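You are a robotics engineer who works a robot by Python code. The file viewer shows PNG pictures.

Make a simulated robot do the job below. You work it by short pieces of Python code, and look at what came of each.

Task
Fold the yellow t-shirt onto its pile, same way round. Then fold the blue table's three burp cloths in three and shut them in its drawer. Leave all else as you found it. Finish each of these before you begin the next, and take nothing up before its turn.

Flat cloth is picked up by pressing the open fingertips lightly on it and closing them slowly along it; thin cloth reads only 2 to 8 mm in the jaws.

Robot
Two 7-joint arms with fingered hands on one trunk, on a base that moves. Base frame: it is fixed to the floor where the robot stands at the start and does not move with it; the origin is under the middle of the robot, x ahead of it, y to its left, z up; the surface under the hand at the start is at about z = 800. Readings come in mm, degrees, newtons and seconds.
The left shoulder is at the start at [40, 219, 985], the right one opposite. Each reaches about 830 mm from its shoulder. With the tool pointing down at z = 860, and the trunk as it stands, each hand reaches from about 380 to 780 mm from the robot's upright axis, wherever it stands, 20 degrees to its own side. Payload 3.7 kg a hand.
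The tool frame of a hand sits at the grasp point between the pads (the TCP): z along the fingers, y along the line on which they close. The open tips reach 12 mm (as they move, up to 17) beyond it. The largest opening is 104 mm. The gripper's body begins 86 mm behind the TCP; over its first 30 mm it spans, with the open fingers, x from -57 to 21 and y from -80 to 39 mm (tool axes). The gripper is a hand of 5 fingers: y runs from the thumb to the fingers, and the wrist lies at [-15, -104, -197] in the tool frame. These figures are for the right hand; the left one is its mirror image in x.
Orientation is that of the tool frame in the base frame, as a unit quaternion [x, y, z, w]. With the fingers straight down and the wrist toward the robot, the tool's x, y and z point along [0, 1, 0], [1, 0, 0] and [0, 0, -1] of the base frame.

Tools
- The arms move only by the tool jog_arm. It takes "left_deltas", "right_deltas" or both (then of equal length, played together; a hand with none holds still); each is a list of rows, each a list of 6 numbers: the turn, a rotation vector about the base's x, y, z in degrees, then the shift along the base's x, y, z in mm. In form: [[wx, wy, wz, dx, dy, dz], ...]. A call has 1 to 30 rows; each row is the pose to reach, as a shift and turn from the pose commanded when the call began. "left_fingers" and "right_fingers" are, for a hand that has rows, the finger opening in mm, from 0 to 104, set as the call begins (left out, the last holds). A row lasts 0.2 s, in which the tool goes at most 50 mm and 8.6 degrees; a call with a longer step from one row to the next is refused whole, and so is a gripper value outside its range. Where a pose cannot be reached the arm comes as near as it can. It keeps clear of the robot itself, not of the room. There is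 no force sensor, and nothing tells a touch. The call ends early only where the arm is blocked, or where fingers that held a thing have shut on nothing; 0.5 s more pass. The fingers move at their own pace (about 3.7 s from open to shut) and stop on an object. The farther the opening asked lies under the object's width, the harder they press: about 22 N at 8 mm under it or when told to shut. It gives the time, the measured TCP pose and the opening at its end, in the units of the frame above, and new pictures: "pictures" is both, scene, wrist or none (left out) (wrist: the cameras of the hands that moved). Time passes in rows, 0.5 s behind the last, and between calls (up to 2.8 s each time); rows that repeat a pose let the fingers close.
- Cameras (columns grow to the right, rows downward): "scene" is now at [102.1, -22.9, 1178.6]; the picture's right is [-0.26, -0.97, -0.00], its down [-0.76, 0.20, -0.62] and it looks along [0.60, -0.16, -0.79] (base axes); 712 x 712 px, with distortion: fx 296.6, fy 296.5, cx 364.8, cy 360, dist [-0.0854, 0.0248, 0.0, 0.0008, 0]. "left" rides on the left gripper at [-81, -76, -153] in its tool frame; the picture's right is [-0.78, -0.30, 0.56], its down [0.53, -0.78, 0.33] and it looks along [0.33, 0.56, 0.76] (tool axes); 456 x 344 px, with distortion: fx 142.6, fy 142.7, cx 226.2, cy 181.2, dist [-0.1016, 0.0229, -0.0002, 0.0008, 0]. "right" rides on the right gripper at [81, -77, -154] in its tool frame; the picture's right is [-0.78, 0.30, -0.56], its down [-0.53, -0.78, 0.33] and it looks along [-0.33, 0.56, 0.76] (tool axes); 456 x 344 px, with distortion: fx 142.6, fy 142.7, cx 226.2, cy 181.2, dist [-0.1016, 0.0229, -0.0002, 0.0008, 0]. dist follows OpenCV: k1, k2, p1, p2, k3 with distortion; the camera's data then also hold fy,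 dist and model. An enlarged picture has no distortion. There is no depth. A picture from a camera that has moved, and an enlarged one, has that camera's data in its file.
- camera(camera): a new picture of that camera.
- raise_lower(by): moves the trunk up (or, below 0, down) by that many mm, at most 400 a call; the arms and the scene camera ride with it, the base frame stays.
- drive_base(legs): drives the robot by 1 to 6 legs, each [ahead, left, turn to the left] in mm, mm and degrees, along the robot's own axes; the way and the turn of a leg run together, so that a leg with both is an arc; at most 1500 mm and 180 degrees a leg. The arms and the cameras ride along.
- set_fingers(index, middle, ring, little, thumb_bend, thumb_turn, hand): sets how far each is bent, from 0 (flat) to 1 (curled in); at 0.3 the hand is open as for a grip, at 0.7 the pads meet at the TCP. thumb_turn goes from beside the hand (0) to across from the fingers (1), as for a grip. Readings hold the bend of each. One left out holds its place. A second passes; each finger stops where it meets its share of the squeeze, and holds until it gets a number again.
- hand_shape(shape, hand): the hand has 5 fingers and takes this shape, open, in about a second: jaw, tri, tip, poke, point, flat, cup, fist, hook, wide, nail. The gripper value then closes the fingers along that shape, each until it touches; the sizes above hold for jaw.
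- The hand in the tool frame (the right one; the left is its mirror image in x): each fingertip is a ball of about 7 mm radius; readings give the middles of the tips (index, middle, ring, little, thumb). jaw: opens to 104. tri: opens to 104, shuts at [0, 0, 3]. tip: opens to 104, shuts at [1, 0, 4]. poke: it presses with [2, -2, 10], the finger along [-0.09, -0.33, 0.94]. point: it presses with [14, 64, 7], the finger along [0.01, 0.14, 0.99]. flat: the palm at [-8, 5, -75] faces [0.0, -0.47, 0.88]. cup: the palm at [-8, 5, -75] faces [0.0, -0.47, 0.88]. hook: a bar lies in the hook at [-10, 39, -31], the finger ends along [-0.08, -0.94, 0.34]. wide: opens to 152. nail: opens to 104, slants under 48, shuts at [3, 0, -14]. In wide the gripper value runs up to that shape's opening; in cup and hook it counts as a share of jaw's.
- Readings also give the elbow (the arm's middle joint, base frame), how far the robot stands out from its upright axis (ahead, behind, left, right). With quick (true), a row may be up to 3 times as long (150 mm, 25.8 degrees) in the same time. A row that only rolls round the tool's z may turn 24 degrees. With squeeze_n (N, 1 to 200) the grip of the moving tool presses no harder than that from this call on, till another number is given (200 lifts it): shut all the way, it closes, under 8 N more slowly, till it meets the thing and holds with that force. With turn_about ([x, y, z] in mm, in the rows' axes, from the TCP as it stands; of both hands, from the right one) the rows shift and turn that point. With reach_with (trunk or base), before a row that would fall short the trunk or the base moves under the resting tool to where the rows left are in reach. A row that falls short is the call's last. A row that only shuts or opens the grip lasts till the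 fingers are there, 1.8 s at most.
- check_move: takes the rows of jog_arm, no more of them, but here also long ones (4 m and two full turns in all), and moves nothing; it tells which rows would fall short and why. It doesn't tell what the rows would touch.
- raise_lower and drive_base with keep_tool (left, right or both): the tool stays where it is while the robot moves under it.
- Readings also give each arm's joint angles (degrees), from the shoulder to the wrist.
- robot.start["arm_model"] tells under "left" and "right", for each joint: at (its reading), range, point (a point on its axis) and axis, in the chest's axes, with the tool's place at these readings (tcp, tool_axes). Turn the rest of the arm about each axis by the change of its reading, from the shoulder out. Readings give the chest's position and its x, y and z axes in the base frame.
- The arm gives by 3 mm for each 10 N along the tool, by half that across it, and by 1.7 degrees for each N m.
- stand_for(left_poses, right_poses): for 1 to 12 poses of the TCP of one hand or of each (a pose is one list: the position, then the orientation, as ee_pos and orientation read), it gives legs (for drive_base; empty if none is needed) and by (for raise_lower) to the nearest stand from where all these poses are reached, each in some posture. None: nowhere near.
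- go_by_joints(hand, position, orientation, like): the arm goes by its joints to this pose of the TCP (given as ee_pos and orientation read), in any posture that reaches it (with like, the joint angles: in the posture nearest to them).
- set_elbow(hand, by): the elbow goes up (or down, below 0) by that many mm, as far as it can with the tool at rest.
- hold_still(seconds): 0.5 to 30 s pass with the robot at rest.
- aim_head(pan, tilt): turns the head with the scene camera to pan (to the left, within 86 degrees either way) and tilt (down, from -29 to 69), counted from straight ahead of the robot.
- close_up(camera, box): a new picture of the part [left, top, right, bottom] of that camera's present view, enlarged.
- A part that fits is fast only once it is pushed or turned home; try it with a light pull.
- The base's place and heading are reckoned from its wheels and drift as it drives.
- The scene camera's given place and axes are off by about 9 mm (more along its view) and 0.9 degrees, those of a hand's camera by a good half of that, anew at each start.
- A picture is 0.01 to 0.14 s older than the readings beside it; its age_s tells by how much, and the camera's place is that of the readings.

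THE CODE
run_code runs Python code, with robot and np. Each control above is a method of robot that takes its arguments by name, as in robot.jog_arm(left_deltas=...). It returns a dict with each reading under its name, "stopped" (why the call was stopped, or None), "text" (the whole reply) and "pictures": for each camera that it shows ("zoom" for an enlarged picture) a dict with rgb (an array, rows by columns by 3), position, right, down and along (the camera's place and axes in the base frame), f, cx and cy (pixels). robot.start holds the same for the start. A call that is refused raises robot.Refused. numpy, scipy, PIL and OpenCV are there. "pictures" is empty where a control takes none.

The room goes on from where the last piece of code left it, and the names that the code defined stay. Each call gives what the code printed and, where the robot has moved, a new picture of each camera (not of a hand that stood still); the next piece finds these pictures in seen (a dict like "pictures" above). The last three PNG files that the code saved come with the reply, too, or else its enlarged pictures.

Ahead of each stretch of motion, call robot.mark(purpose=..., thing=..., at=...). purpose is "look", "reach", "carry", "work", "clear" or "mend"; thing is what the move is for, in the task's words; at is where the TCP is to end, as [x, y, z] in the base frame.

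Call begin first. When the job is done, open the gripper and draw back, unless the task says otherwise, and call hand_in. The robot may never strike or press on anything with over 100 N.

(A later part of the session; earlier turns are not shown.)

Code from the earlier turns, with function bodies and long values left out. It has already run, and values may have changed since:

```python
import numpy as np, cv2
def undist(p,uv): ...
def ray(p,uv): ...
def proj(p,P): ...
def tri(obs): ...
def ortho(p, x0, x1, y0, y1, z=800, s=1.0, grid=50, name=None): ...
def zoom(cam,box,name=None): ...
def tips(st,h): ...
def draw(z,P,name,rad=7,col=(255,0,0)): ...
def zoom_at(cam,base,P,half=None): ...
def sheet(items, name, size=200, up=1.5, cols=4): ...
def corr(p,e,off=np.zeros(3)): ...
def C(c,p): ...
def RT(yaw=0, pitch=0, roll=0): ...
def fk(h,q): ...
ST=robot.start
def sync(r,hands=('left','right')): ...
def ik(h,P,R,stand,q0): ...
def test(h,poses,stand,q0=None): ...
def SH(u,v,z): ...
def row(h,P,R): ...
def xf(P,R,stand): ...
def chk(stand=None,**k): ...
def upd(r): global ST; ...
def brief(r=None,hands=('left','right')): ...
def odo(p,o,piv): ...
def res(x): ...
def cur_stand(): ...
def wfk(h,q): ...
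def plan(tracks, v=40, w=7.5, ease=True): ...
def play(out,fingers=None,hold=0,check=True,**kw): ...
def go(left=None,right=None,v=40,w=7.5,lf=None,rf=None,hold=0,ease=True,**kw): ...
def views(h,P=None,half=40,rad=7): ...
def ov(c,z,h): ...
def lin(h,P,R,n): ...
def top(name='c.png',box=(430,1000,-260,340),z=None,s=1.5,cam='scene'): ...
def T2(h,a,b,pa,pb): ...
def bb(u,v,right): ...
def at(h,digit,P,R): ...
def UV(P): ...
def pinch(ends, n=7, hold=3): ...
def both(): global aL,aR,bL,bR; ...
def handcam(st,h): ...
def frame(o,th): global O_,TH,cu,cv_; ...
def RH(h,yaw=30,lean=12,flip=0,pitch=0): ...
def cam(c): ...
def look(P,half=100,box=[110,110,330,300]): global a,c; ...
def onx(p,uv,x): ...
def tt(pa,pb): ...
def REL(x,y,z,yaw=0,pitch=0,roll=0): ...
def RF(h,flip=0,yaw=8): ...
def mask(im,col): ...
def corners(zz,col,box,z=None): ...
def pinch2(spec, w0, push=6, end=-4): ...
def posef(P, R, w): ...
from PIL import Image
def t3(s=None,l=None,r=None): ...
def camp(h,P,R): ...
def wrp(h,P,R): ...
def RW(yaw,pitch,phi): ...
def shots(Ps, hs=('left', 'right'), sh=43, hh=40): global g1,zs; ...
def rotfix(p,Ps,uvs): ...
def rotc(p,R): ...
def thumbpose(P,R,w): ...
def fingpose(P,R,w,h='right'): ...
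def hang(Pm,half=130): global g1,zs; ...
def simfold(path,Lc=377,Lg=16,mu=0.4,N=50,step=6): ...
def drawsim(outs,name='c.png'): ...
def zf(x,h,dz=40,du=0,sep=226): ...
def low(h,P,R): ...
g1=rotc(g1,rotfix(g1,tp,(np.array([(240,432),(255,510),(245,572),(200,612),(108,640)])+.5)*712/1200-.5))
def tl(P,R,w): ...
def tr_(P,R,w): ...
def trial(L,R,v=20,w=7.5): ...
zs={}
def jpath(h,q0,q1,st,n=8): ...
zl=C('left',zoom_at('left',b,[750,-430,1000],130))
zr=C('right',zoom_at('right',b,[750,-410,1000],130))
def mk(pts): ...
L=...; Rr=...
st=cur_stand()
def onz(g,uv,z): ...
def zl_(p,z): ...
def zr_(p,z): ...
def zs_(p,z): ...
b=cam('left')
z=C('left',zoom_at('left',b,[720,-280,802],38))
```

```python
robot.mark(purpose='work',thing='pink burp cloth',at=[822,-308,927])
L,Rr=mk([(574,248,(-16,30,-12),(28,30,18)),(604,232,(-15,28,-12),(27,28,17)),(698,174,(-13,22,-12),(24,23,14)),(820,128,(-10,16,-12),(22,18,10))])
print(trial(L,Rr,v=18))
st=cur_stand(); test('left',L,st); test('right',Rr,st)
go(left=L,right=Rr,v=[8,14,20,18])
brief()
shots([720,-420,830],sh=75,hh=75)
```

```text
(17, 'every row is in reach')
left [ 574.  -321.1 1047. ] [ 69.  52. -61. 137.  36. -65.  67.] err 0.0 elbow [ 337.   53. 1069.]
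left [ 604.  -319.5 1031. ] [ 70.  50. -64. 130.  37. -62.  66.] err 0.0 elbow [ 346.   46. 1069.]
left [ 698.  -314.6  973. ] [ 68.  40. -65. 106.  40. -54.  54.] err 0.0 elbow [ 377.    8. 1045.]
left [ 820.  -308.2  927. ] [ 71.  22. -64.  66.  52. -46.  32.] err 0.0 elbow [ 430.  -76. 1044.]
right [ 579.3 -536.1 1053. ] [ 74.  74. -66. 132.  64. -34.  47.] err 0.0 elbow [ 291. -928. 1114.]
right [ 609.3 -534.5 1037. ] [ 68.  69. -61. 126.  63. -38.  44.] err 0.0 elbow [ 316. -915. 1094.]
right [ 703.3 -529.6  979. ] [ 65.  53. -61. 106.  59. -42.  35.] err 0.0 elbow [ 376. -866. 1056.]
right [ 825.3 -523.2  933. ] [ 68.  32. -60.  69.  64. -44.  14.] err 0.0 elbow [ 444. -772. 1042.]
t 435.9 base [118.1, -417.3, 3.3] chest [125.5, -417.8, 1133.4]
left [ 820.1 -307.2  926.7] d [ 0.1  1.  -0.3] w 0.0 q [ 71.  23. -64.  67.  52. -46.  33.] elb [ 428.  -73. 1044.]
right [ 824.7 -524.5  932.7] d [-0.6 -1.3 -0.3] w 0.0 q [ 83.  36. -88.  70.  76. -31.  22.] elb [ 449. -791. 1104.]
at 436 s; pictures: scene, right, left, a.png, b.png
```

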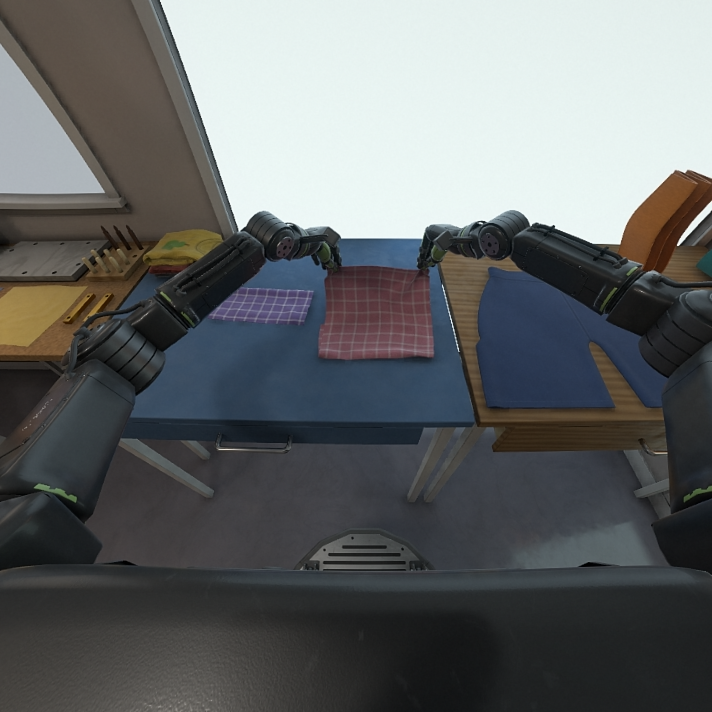

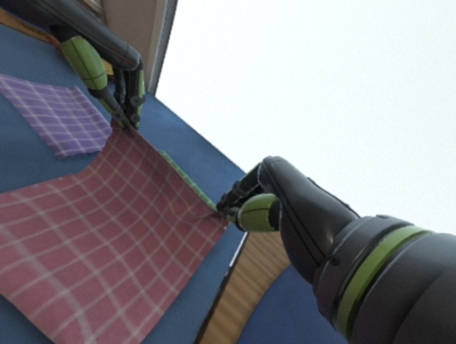

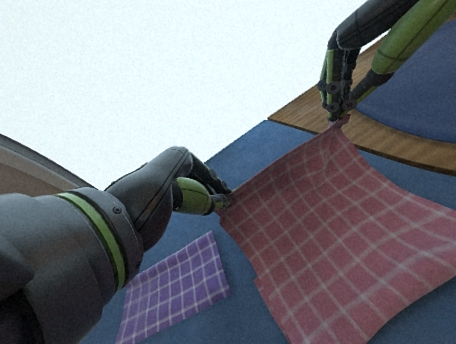

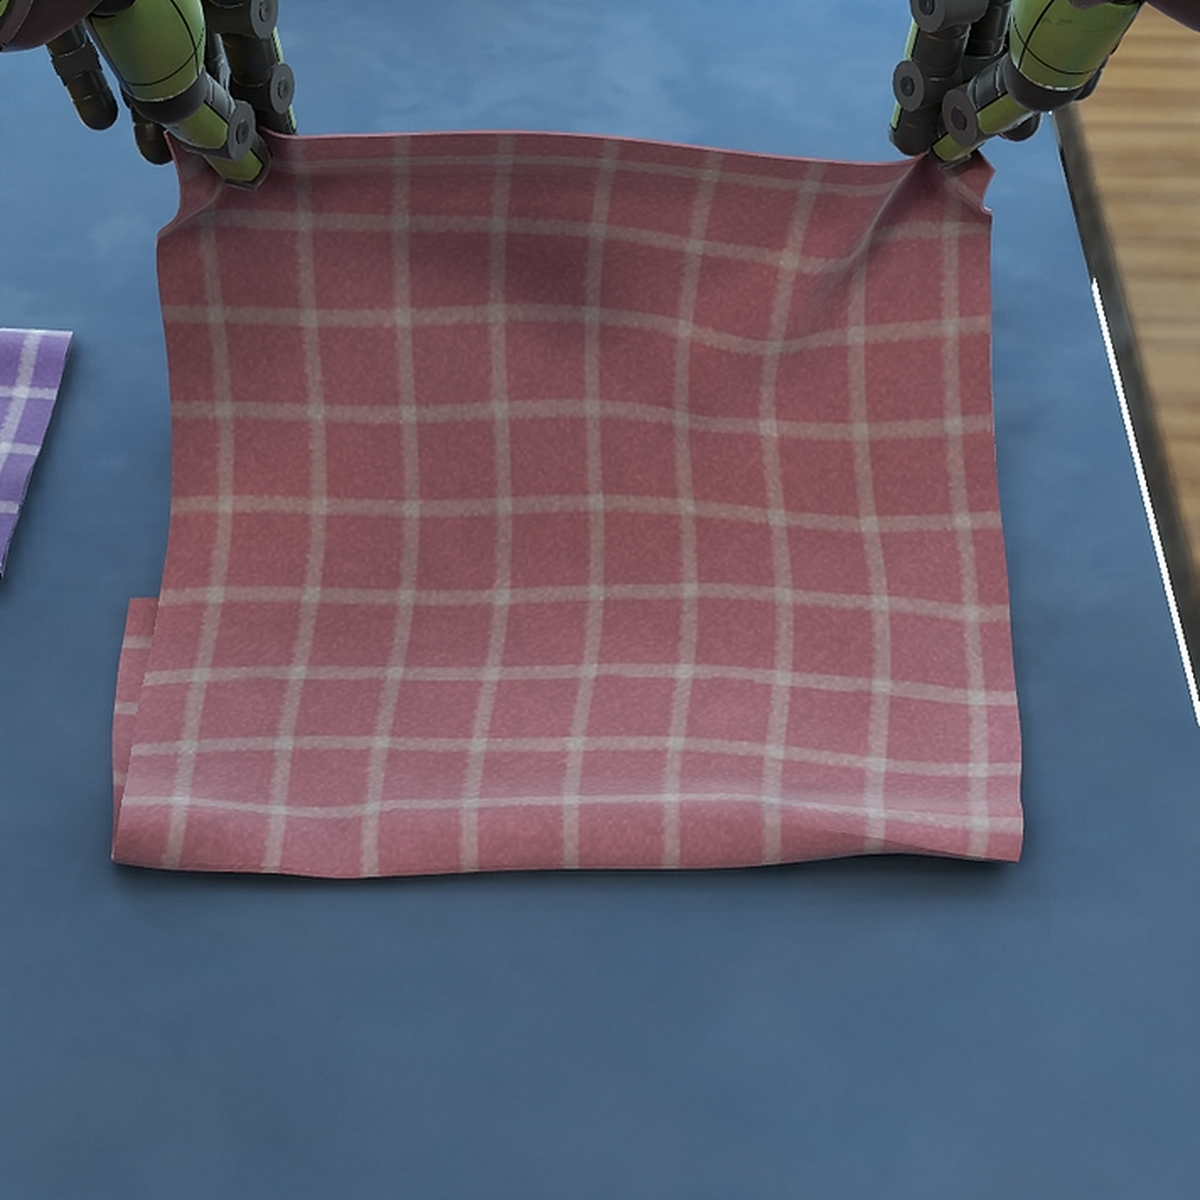

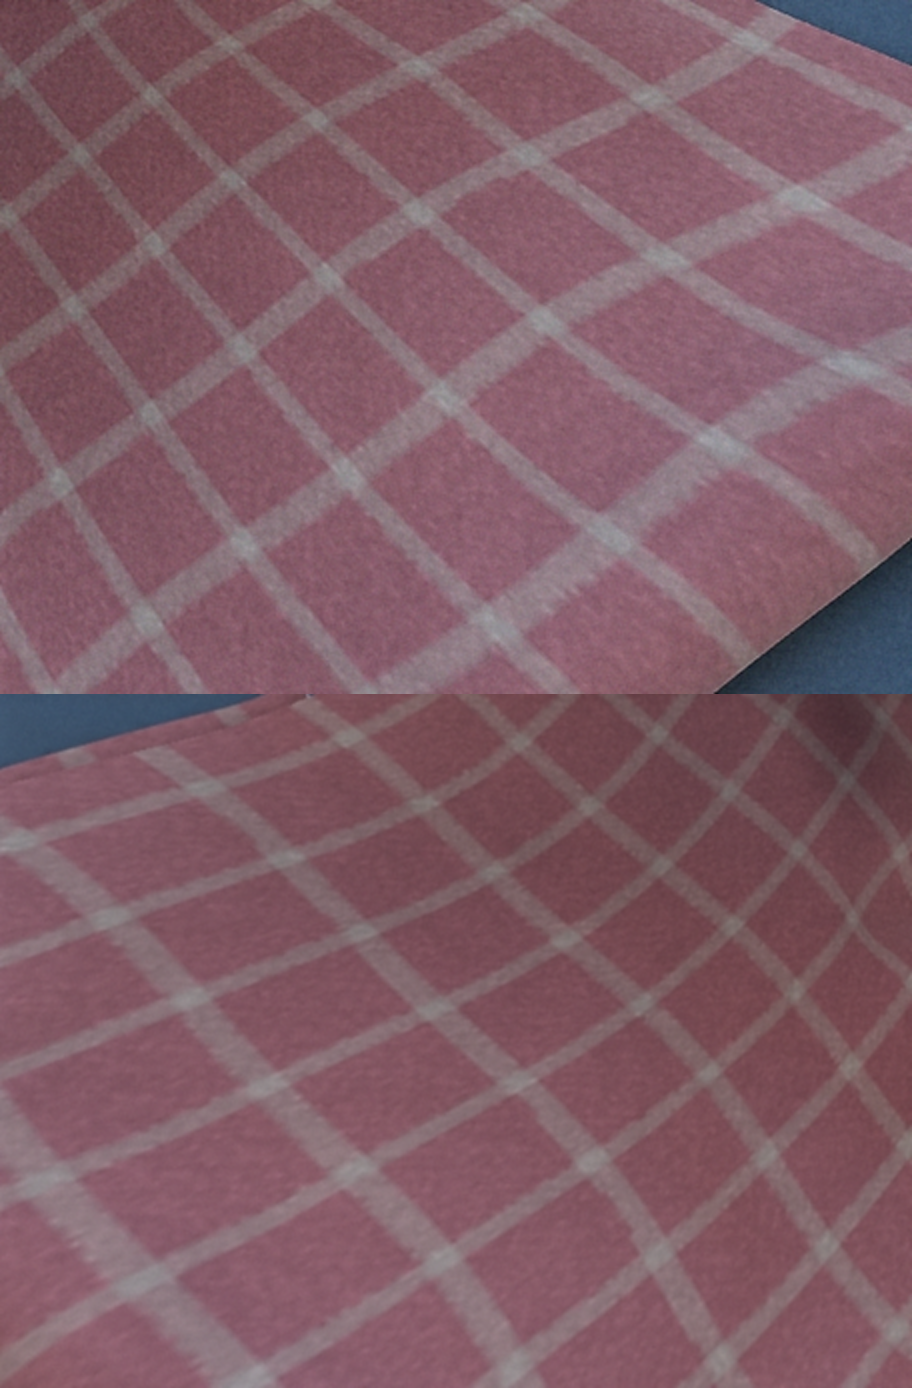

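```python
print('fold L',zs_((112,860),806),'mid',zs_((570,868),805),'R',zs_((1020,860),805))
print('hem L',zs_((130,598),804), 'stripes L',zs_((135,642),803),zs_((125,709),803),zs_((118,778),803))
print('9th',zs_((182,800),815),zs_((570,803),815),zs_((978,820),815))
print('8th',zs_((190,747),810),zs_((575,745),810),zs_((978,768),810))
print('7th',zs_((202,675),812),zs_((585,672),812),zs_((975,695),812))
```

```text
fold L [ 638.5 -284.7  806. ] mid [ 643.3 -417.2  805. ] R [ 653.1 -547.1  805. ]
hem L [ 746.9 -273.7  804. ] stripes L [ 728.6 -277.9  803. ] [ 700.1 -278.9  803. ] [ 672.2 -281.   803. ]
9th [ 654.6 -303.9  815. ] [ 659.4 -416.4  815. ] [ 659.2 -533.9  815. ]
8th [ 679.5 -302.4  810. ] [ 686.4 -417.2  810. ] [ 683.5 -536.6  810. ]
7th [ 707.2 -302.7  812. ] [ 714.5 -419.4  812. ] [ 711.2 -537.5  812. ]
at 436 s; pictures: none, as the robot has not moved
```

```python
robot.mark(purpose='work',thing='pink burp cloth',at=[662,-316,830])
L=[];Rr=[]
for (x,h,dz,du,pl,pr) in [(828,99,-6,-6,(-10,17,-12),(22,19,10)),(797,74,-6,-7,(-11,22,-12),(22,24,11)),(727,50,-4,-11,(-13,32,-12),(23,34,13)),(668,33,-1,-14,(-14,40,-12),(24,42,15))]:
    a,b=zf(x,h,dz=dz,du=du,sep=216); L.append((a,RT(*pl))); Rr.append((b,RT(*pr)))
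print(trial(L,Rr,v=15))
st=cur_stand(); test('left',L,st); test('right',Rr,st)
print(low('left',*L[-1]),low('right',*Rr[-1]))
go(left=L,right=Rr,v=[10,14,16,13])
brief()
shots([700,-420,820],sh=75,hh=75)
```

```text
(16, 'every row is in reach')
left [ 828.  -307.8  898. ] [ 68.  21. -63.  63.  50. -42.  30.] err 0.0 elbow [ 429.  -83. 1027.]
left [ 797.  -309.4  873. ] [ 58.  26. -60.  75.  38. -39.  37.] err 0.0 elbow [400. -60. 988.]
left [ 727.  -313.1  849. ] [ 38.  31. -50.  95.  16. -34.  44.] err 0.0 elbow [327. -35. 923.]
left [ 668.  -316.2  832. ] [ 20.  32. -41. 105.   0. -27.  47.] err 0.0 elbow [254. -35. 879.]
right [ 833.3 -523.8  904. ] [ 70.  33. -69.  66.  69. -35.  14.] err 0.0 elbow [ 447. -775. 1048.]
right [ 801.3 -525.5  879. ] [ 58.  37. -60.  78.  56. -32.  20.] err 0.0 elbow [ 414. -798. 1003.]
right [ 727.3 -529.3  853. ] [ 35.  43. -45.  96.  40. -22.  26.] err 0.0 elbow [ 337. -832.  945.]
right [ 665.3 -532.6  833. ] [ 16.  45. -36. 104.  33. -10.  24.] err 0.0 elbow [ 269. -845.  916.]
[27. 21. 21. 29. 21.] [26. 22. 22. 28. 24.]
t 440.0 base [118.1, -417.3, 3.3] chest [123.6, -417.7, 1133.3]
left [ 668.8 -314.8  831.4] d [ 0.8  1.4 -0.6] w 0.0 q [ 24.  35. -46. 105.  -5. -26.  57.] elb [262. -21. 894.]
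right [ 664.9 -533.1  832.5] d [-0.4 -0.5 -0.5] w 0.0 q [ 21.  49. -43. 105.   7.  -9.  54.] elb [ 279. -858.  935.]
at 442 s; pictures: scene, right, left, a.png, b.png
```

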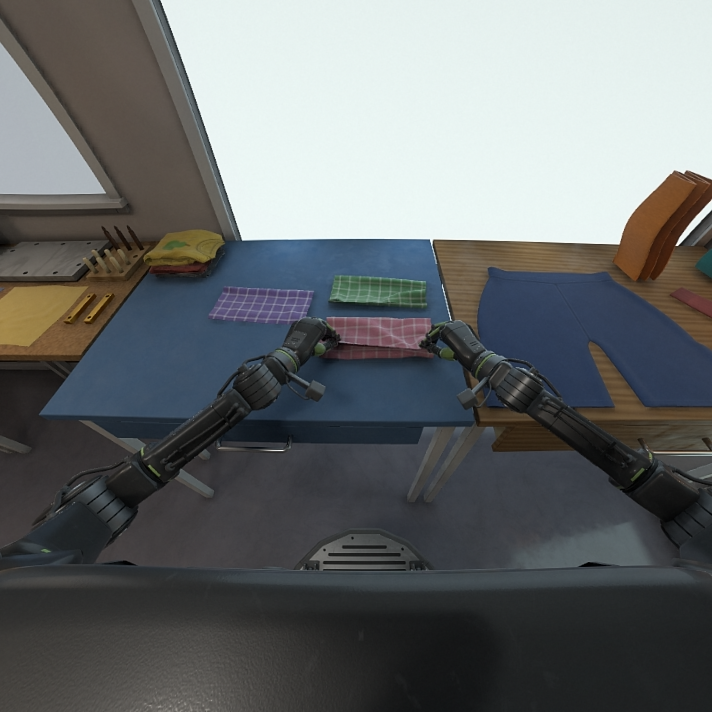

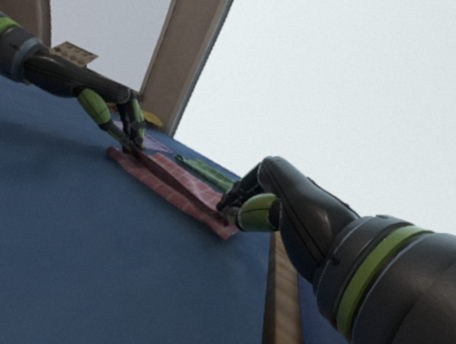

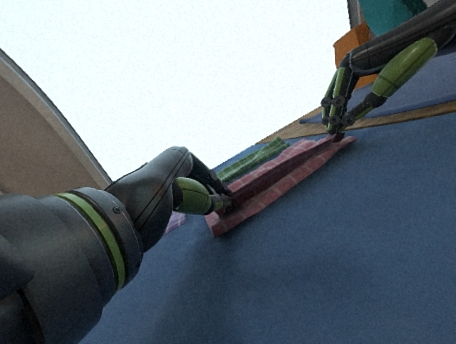

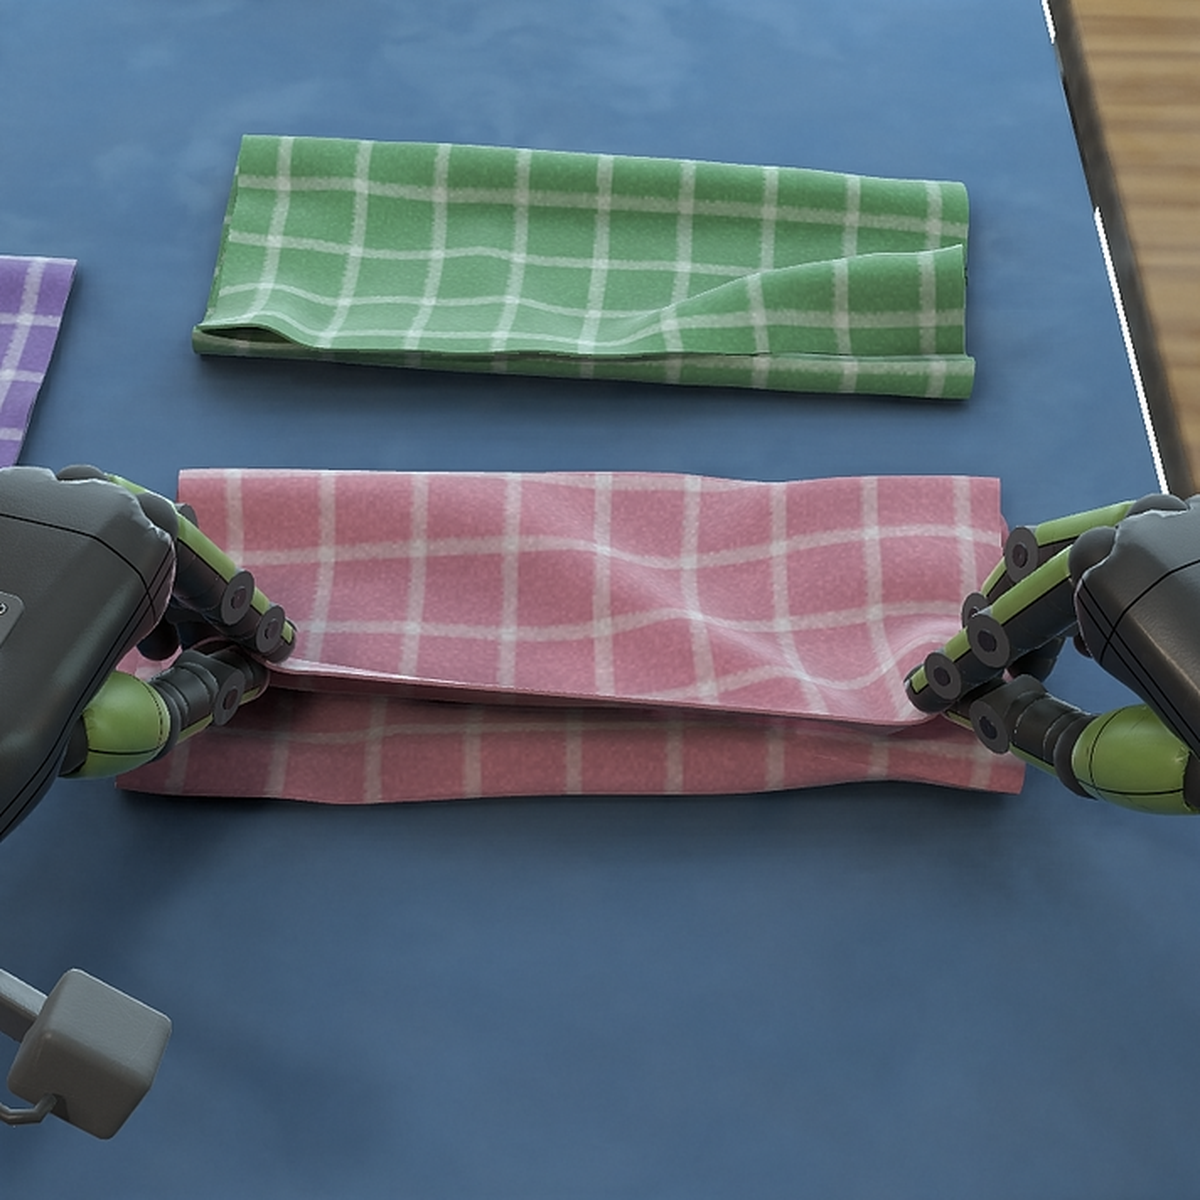

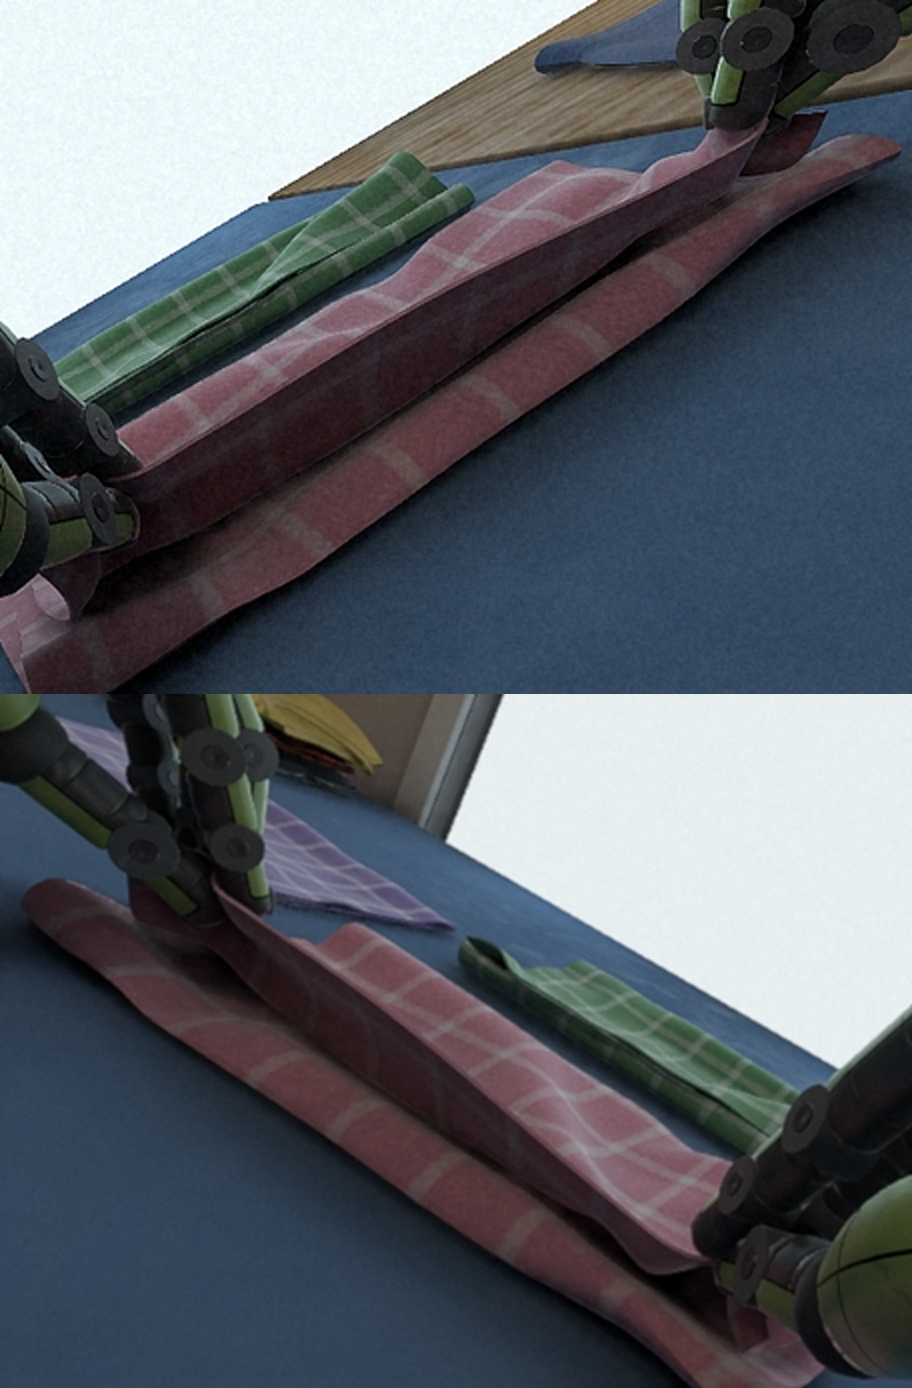

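```python
print('far fold',zs_((180,470),818),zs_((600,473),818),zs_((998,478),818))
print('near',zs_((117,790),806),zs_((570,796),805),zs_((1020,793),805))
print('edge s5',t3(s=(505,688),l=(365,335),r=(425,1043)))
print('edge s3',t3(s=(410,680),l=(262,398),r=(338,985)))
print('stripe 3',zs_((412,630),812),zs_((602,632),812),zs_((968,608),812))
print('stripe 4',zs_((418,547),812),zs_((602,548),812),zs_((962,535),812))
print('lthumb',t3(s=(240,672),l=(110,515),r=(200,900)),'rindex',t3(s=(930,695),l=(738,105),r=(722,1235)))
```

```text
far fold [ 758.  -288.4  818. ] [ 763.6 -421.6  818. ] [ 767.9 -547.3  818. ]
near [ 636.8 -285.3  806. ] [ 642.3 -416.2  805. ] [ 650.3 -546.2  805. ]
edge s5 (array([ 681.2, -403.1,  820.6]), [11.7, 7.6, 8.1])
edge s3 (array([ 679.7, -371. ,  821.8]), [8.1, 7.1, 5.3])
stripe 3 [ 698.5 -366.5  812. ] [ 700.7 -423.9  812. ] [ 716.5 -535.   812. ]
stripe 4 [ 733.7 -365.8  812. ] [ 736.3 -423.1  812. ] [ 747.9 -535.5  812. ]
lthumb (array([ 673.8, -319.4,  822.1]), [3.2, 3.6, 2.2]) rindex (array([ 669.1, -518.9,  830.3]), [3.7, 3.5, 2.1])
at 442 s; pictures: none, as the robot has not moved
```

```python
L=[([654,-316,826],RT(-14,44,-11)),([645,-316,822],RT(-14,47,-10))]
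Rr=[([656,-534,826],RT(22,45,13)),([649,-535,822],RT(20,47,11))]
print(trial(L,Rr,v=8))
go(left=L,right=Rr,v=[7,5],hold=1)
robot.mark(purpose='clear',thing='pink burp cloth',at=[620,-308,828])
L=[([644,-316,825],RT(-14,47,-10)),([641,-315,828],RT(-14,47,-10))]
Rr=[([648,-535,825],RT(20,47,11)),([645,-536,828],RT(20,47,11))]
go(left=L,right=Rr,v=[1.6,1.6],lf=26,rf=26,ease=False,hold=1)
brief()
shots([690,-420,815],sh=75,hh=80)
```

```text
(5, 'every row is in reach')
t 445.4 base [118.1, -417.3, 3.3] chest [122.8, -417.8, 1133.2]
left [ 641.1 -313.4  827.9] d [ 0.1  1.6 -0.1] w 26.9 q [ 11.  30. -37. 109. -20. -21.  57.] elb [209. -44. 861.]
right [ 644.6 -536.   828.1] d [-0.4  0.   0.1] w 27.3 q [  4.  38. -27. 110.  -6. -12.  49.] elb [ 221. -821.  881.]
at 445 s; pictures: scene, right, left, a.png, b.png
```

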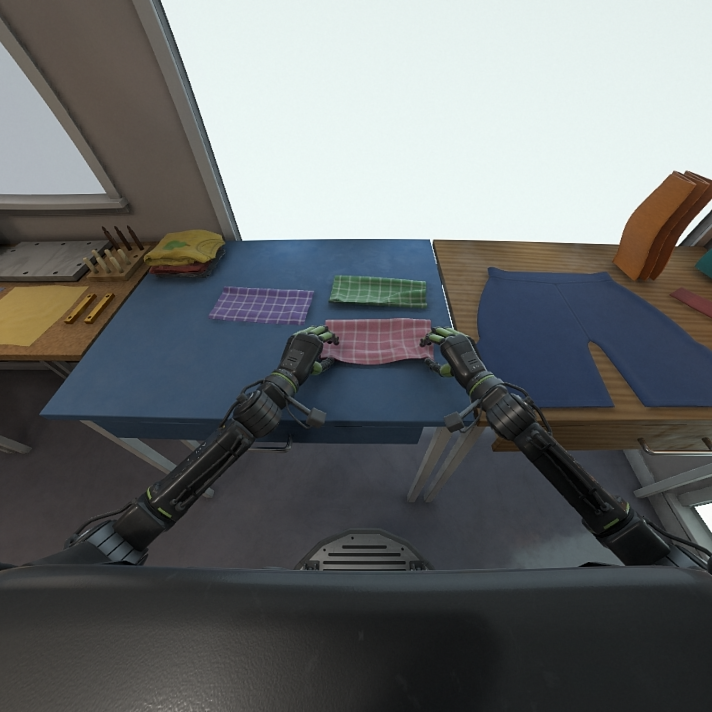

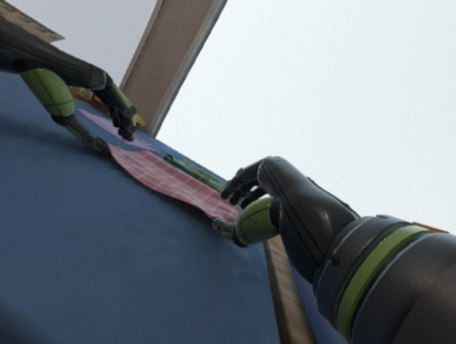

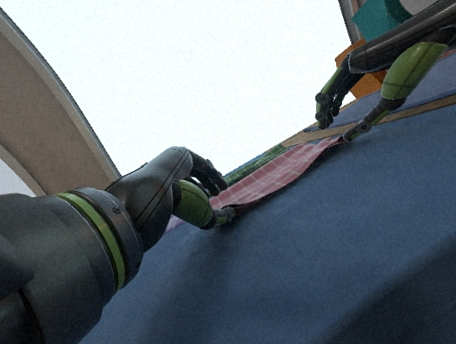

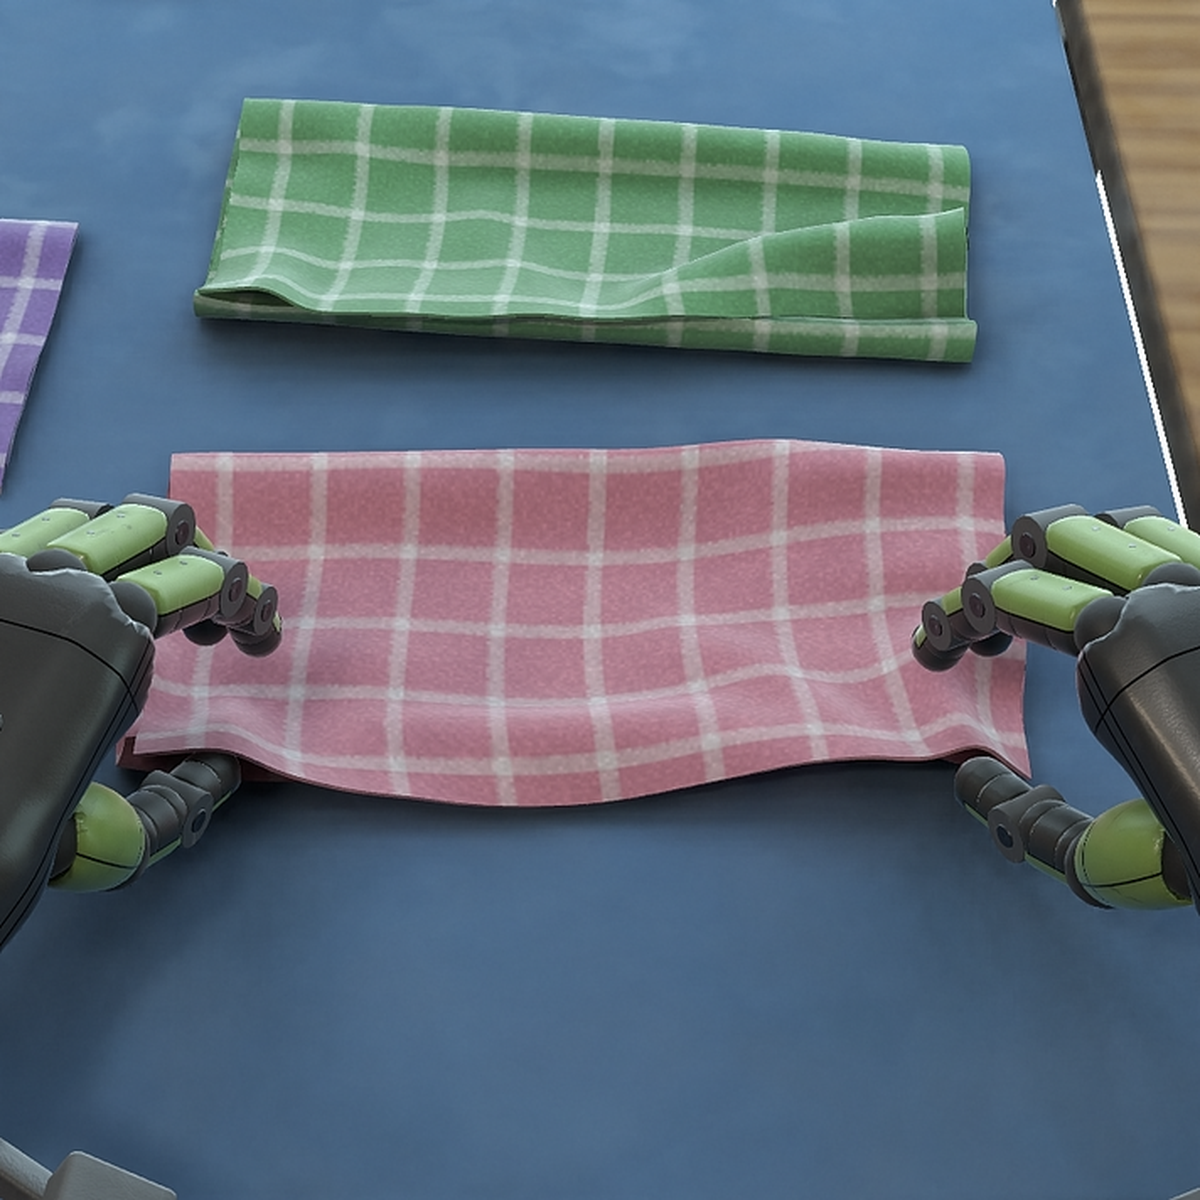

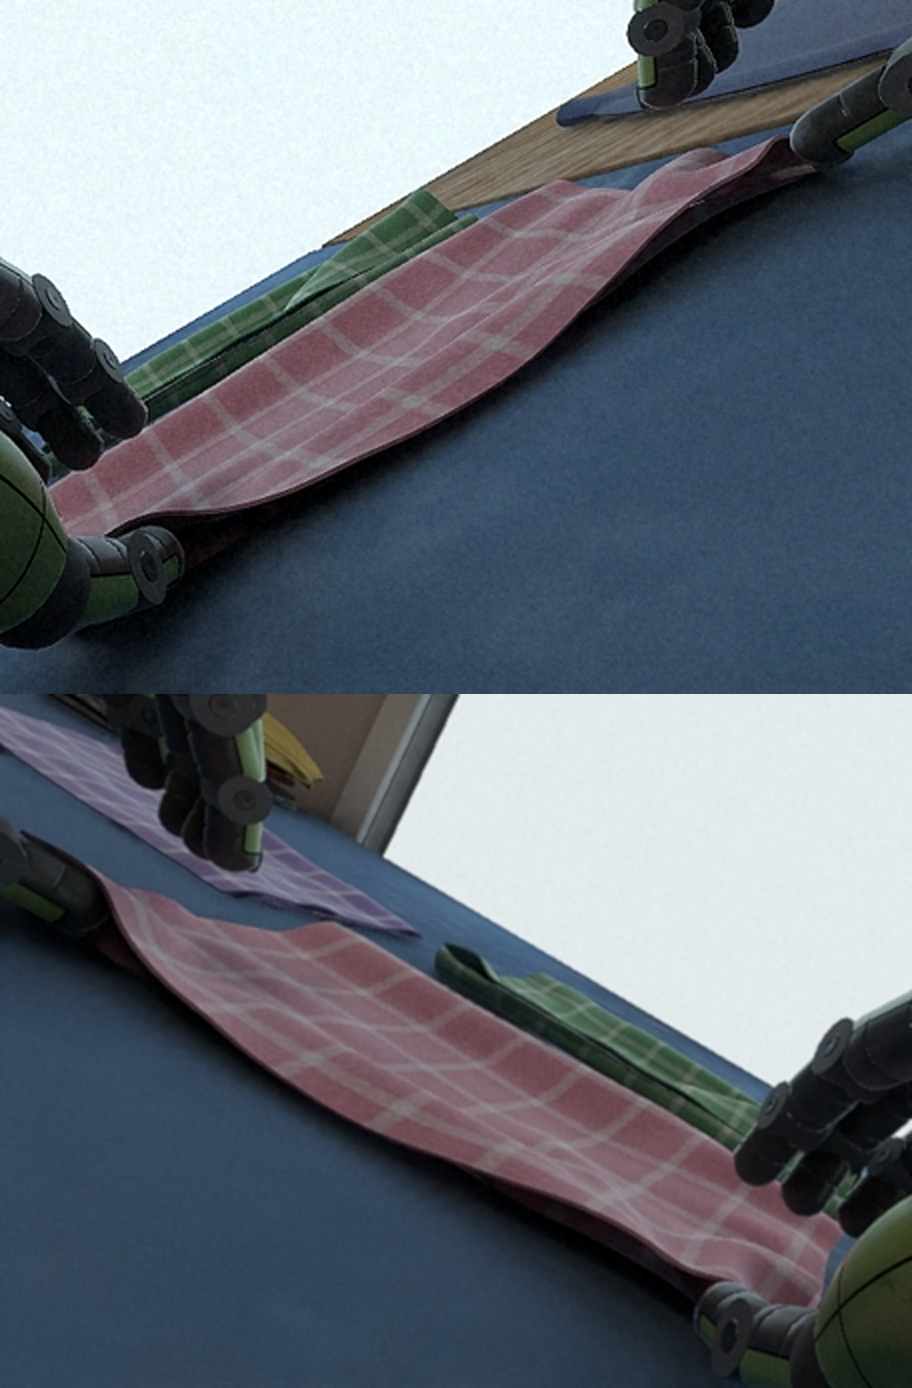

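```python
robot.mark(purpose='clear',thing='pink burp cloth',at=[560,-230,890])
L=[([616,-308,829],RT(-14,47,-10)),([590,-285,850],RT(-12,46,-8)),([560,-235,890],RT(-8,42,-4))]
Rr=[([620,-543,829],RT(20,47,11)),([600,-550,850],RT(19,46,11)),([590,-552,880],RT(18,44,10))]
print(trial(L,Rr,v=18))
go(left=L,right=Rr,v=[10,18,24])
brief()
top('c.png',box=(560,1000,-620,80),z=812,s=1.6)
shots([455,-152,725],sh=60,hh=70)
print({k:v for k,v in ST.items() if 'stand' in k or 'out' in k})
```

```text
(9, 'every row is in reach')
t 448.2 base [118.1, -417.3, 3.3] chest [122.0, -417.6, 1133.2]
left [ 560.3 -233.3  889.7] d [ 0.3  1.7 -0.3] w 26.9 q [ -1.  46. -28. 136. -16. -43.  58.] elb [151.  25. 906.]
right [ 589.3 -552.2  880.7] d [-0.7 -0.2  0.7] w 27.3 q [ -4.  47. -22. 129.  -4. -27.  52.] elb [ 191. -859.  910.]
{"left joints allow a turn about the tool's z of": [50.0, -80.0], "right joints allow a turn about the tool's z of": [70.0, -290.0], 'stands out': [500.0, 360.0, 510.0, 520.0]}
at 448 s; pictures: scene, right, left, c.png, a.png, b.png
```

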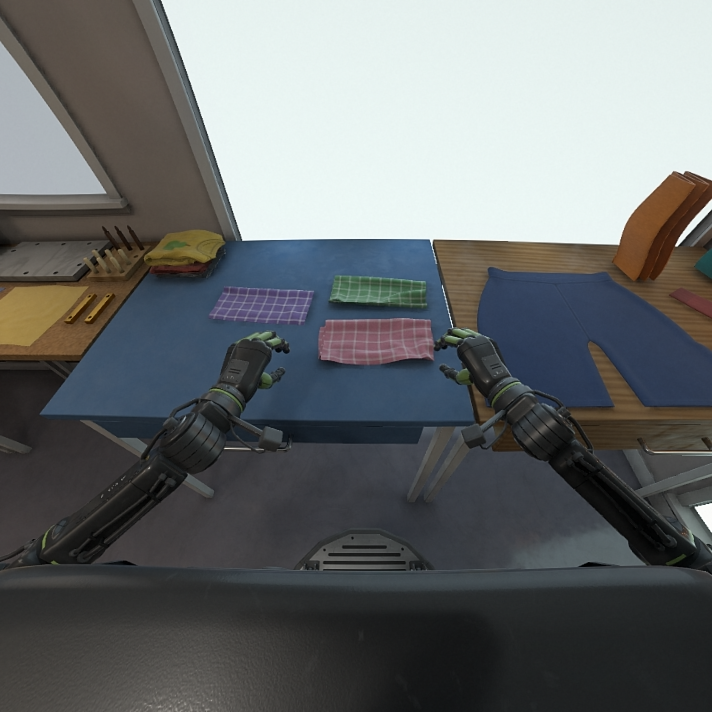

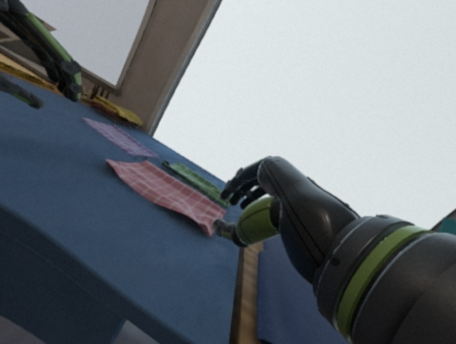

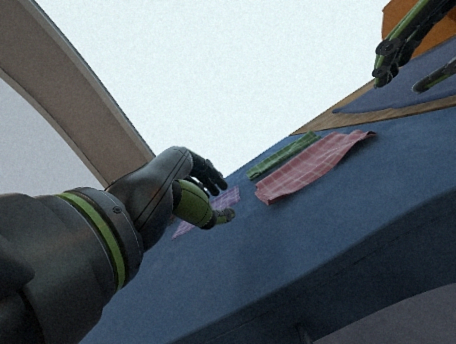

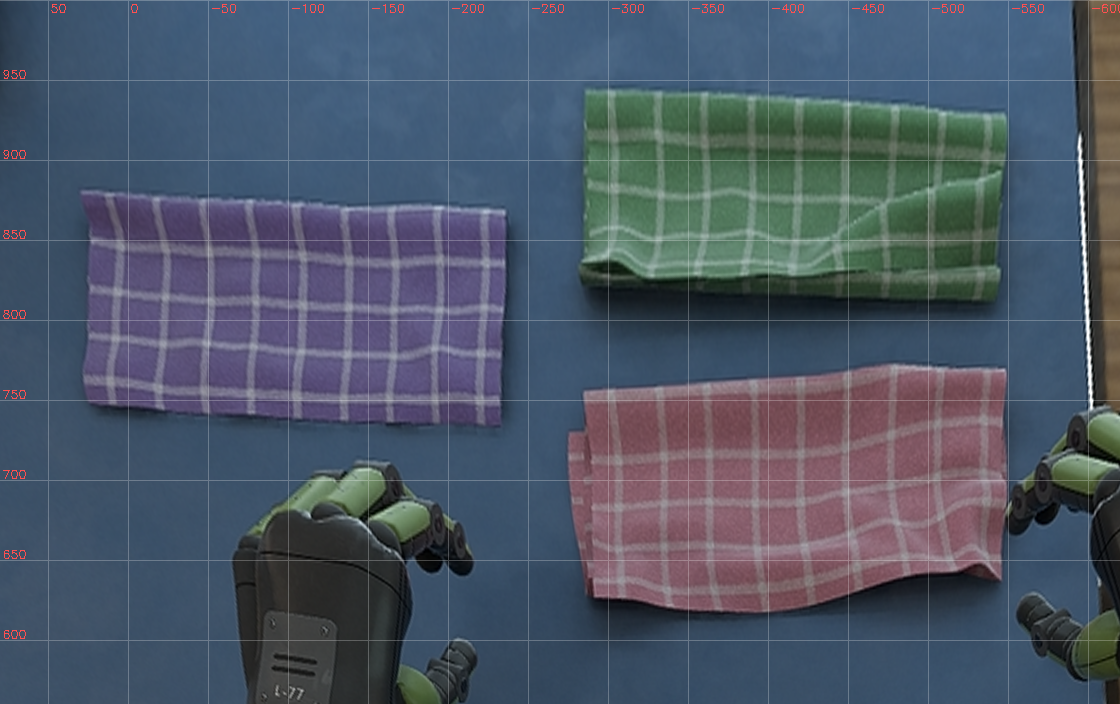

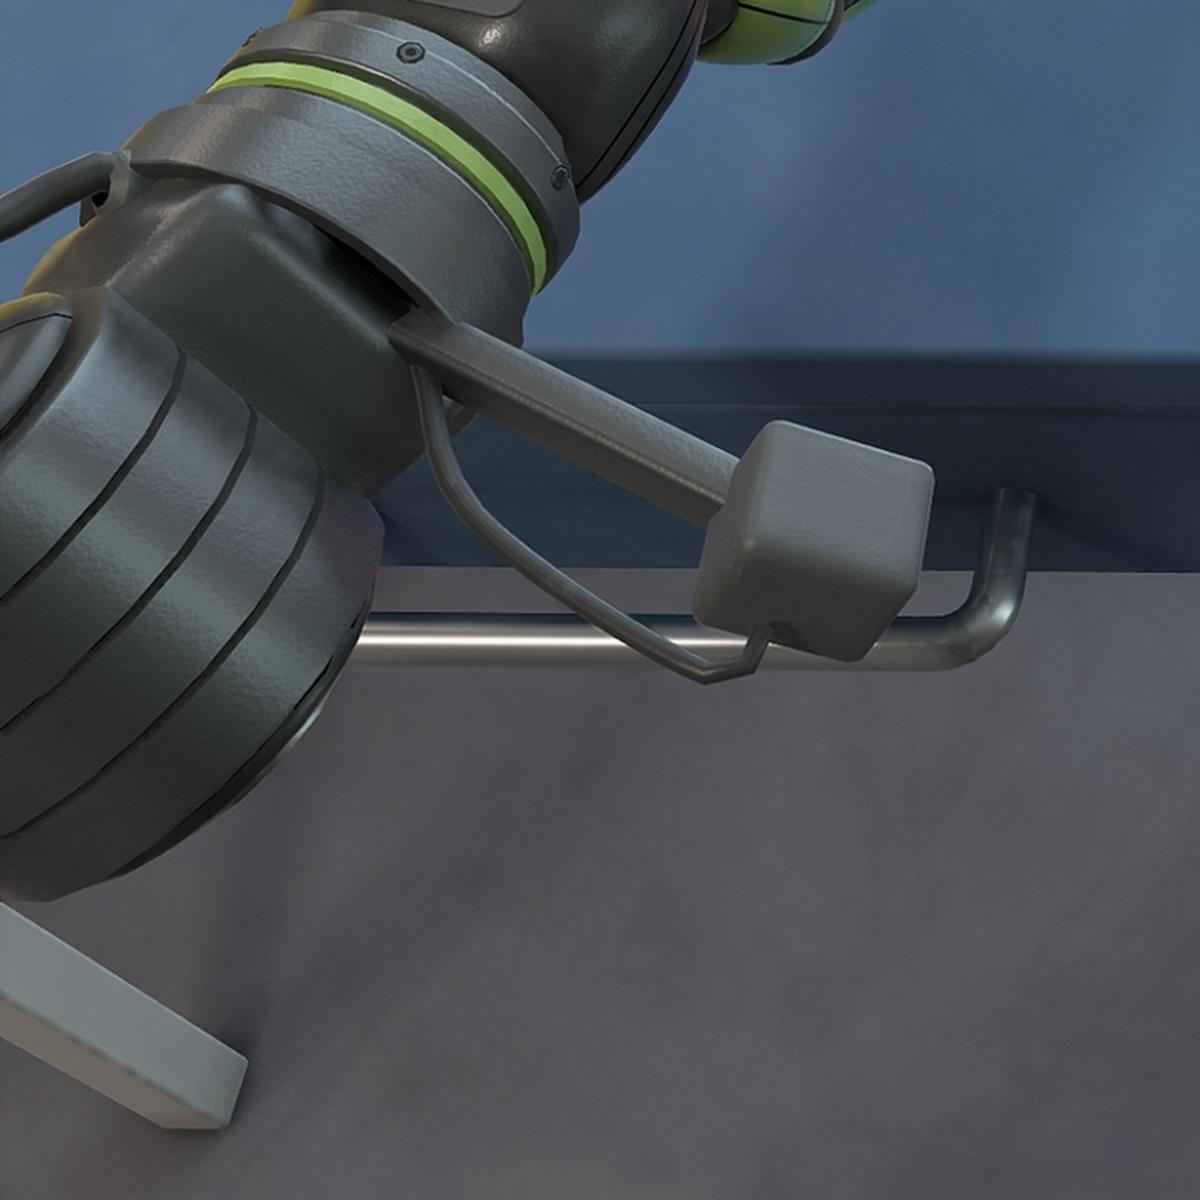

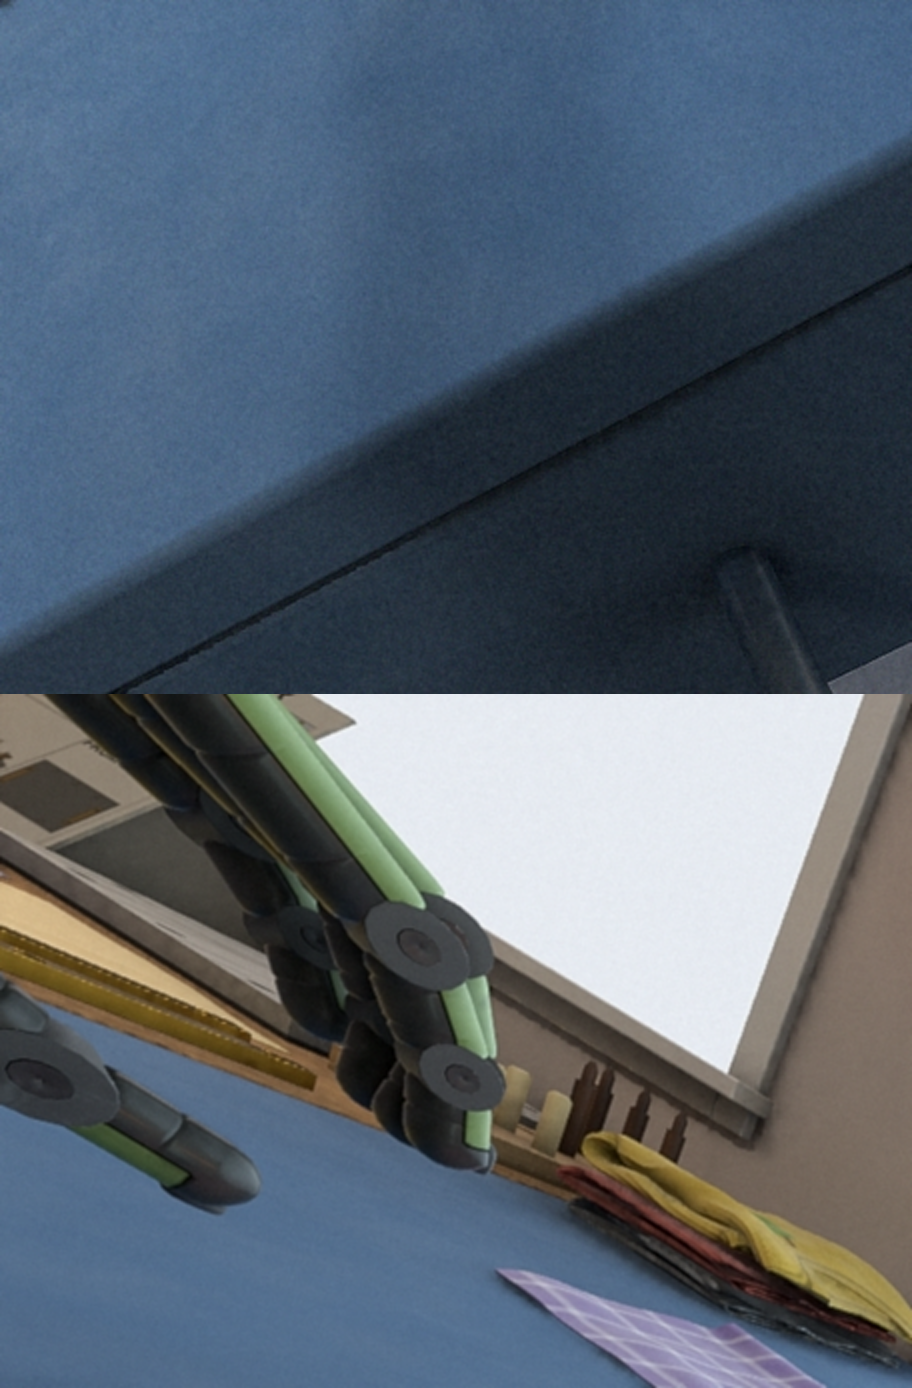

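```python
X,e=t3(s=(1015,497),l=(742,572)); print('post',X,e)
for z in (X[2],723,728):
    print(z,'post',zs_((1015,497),z),'bar',zs_((930,644),z),zs_((400,641),z),'dia',np.linalg.norm(zs_((600,615),z)-zs_((600,668),z)))
print('edge top',zs_((1000,357),799),zs_((600,352),799))
print('left cam edge',zl_((600,320),797),'seam',t3(s=(1100,407),l=(760,347)))
print('bottom',t3(s=(1100,571),l=(880,668)))
print(ST['text'])
```

```text
post [ 484.  -234.7  722.2] [1.9, 1.9]
722.1889960670505 post [ 482.1 -235.8  722.2] bar [ 446.2 -224.   722.2] [ 440.4 -104.3  722.2] dia 12.669532746668839
723 post [ 481.7 -236.   723. ] bar [ 445.9 -224.3  723. ] [ 440.1 -104.7  723. ] dia 12.652683428972315
728 post [ 479.6 -237.5  728. ] bar [ 444.  -225.9  728. ] [ 438.3 -107.2  728. ] dia 12.548804045581788
edge top [ 479.6 -248.5  799. ] [ 476.3 -163.8  799. ]
left cam edge [ 484.9 -242.8  797. ] seam (array([ 481. , -264.8,  778.3]), [2.0, 2.0])
bottom (array([ 496.8, -240.1,  648.6]), [1.5, 1.5])
time_s: 448.2
left_ee_pos: [560.3, -233.3, 889.7]
left_orientation: [0.712, 0.602, 0.211, 0.294]
left_grip_width: 26.9
left_shape: jaw
left_bend: [0.6, 0.6, 0.6, 0.6, 0.6, 1.0]
left_fingertips: [[-5.1, 21.1, 3.7], [10.4, 19.7, 4.6], [27.8, 20.1, 0.2], [42.6, 21.8, -12.6], [0.1, -20.8, 2.9]]
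left_joint angles: [-1.1, 45.8, -27.8, 135.6, -16.0, -43.1, 58.1]
left_elbow: [151.1, 24.9, 906.1]
right_ee_pos: [589.3, -552.2, 880.7]
right_orientation: [0.515, 0.768, 0.347, 0.155]
right_grip_width: 27.3
right_shape: jaw
right_bend: [0.6, 0.6, 0.6, 0.6, 0.59, 1.0]
right_fingertips: [[6.5, 20.2, 3.7], [-10.4, 19.4, 3.6], [-27.9, 21.4, 0.2], [-42.0, 21.5, -12.0], [0.0, -20.8, 3.0]]
right_joint angles: [-3.6, 46.6, -21.6, 129.0, -3.7, -26.6, 51.8]
right_elbow: [191.0, -859.2, 910.1]
left joints allow a turn about the tool's z of: [50.0, -80.0]
right joints allow a turn about the tool's z of: [70.0, -290.0]
trunk travel left (down, up): [-371.0, 100.0]
robot x, y, heading: [118.1, -417.3, 3.3]
stands out: [500.0, 360.0, 510.0, 520.0]
chest position: [122.0, -417.6, 1133.2]
chest axes: [[0.9985, 0.0555, -0.0001], [-0.0555, 0.9985, 0.0001], [0.0001, -0.0001, 1.0]]
head pan, tilt: [0.0, 52.0]
at 448 s; pictures: none, as the robot has not moved
```

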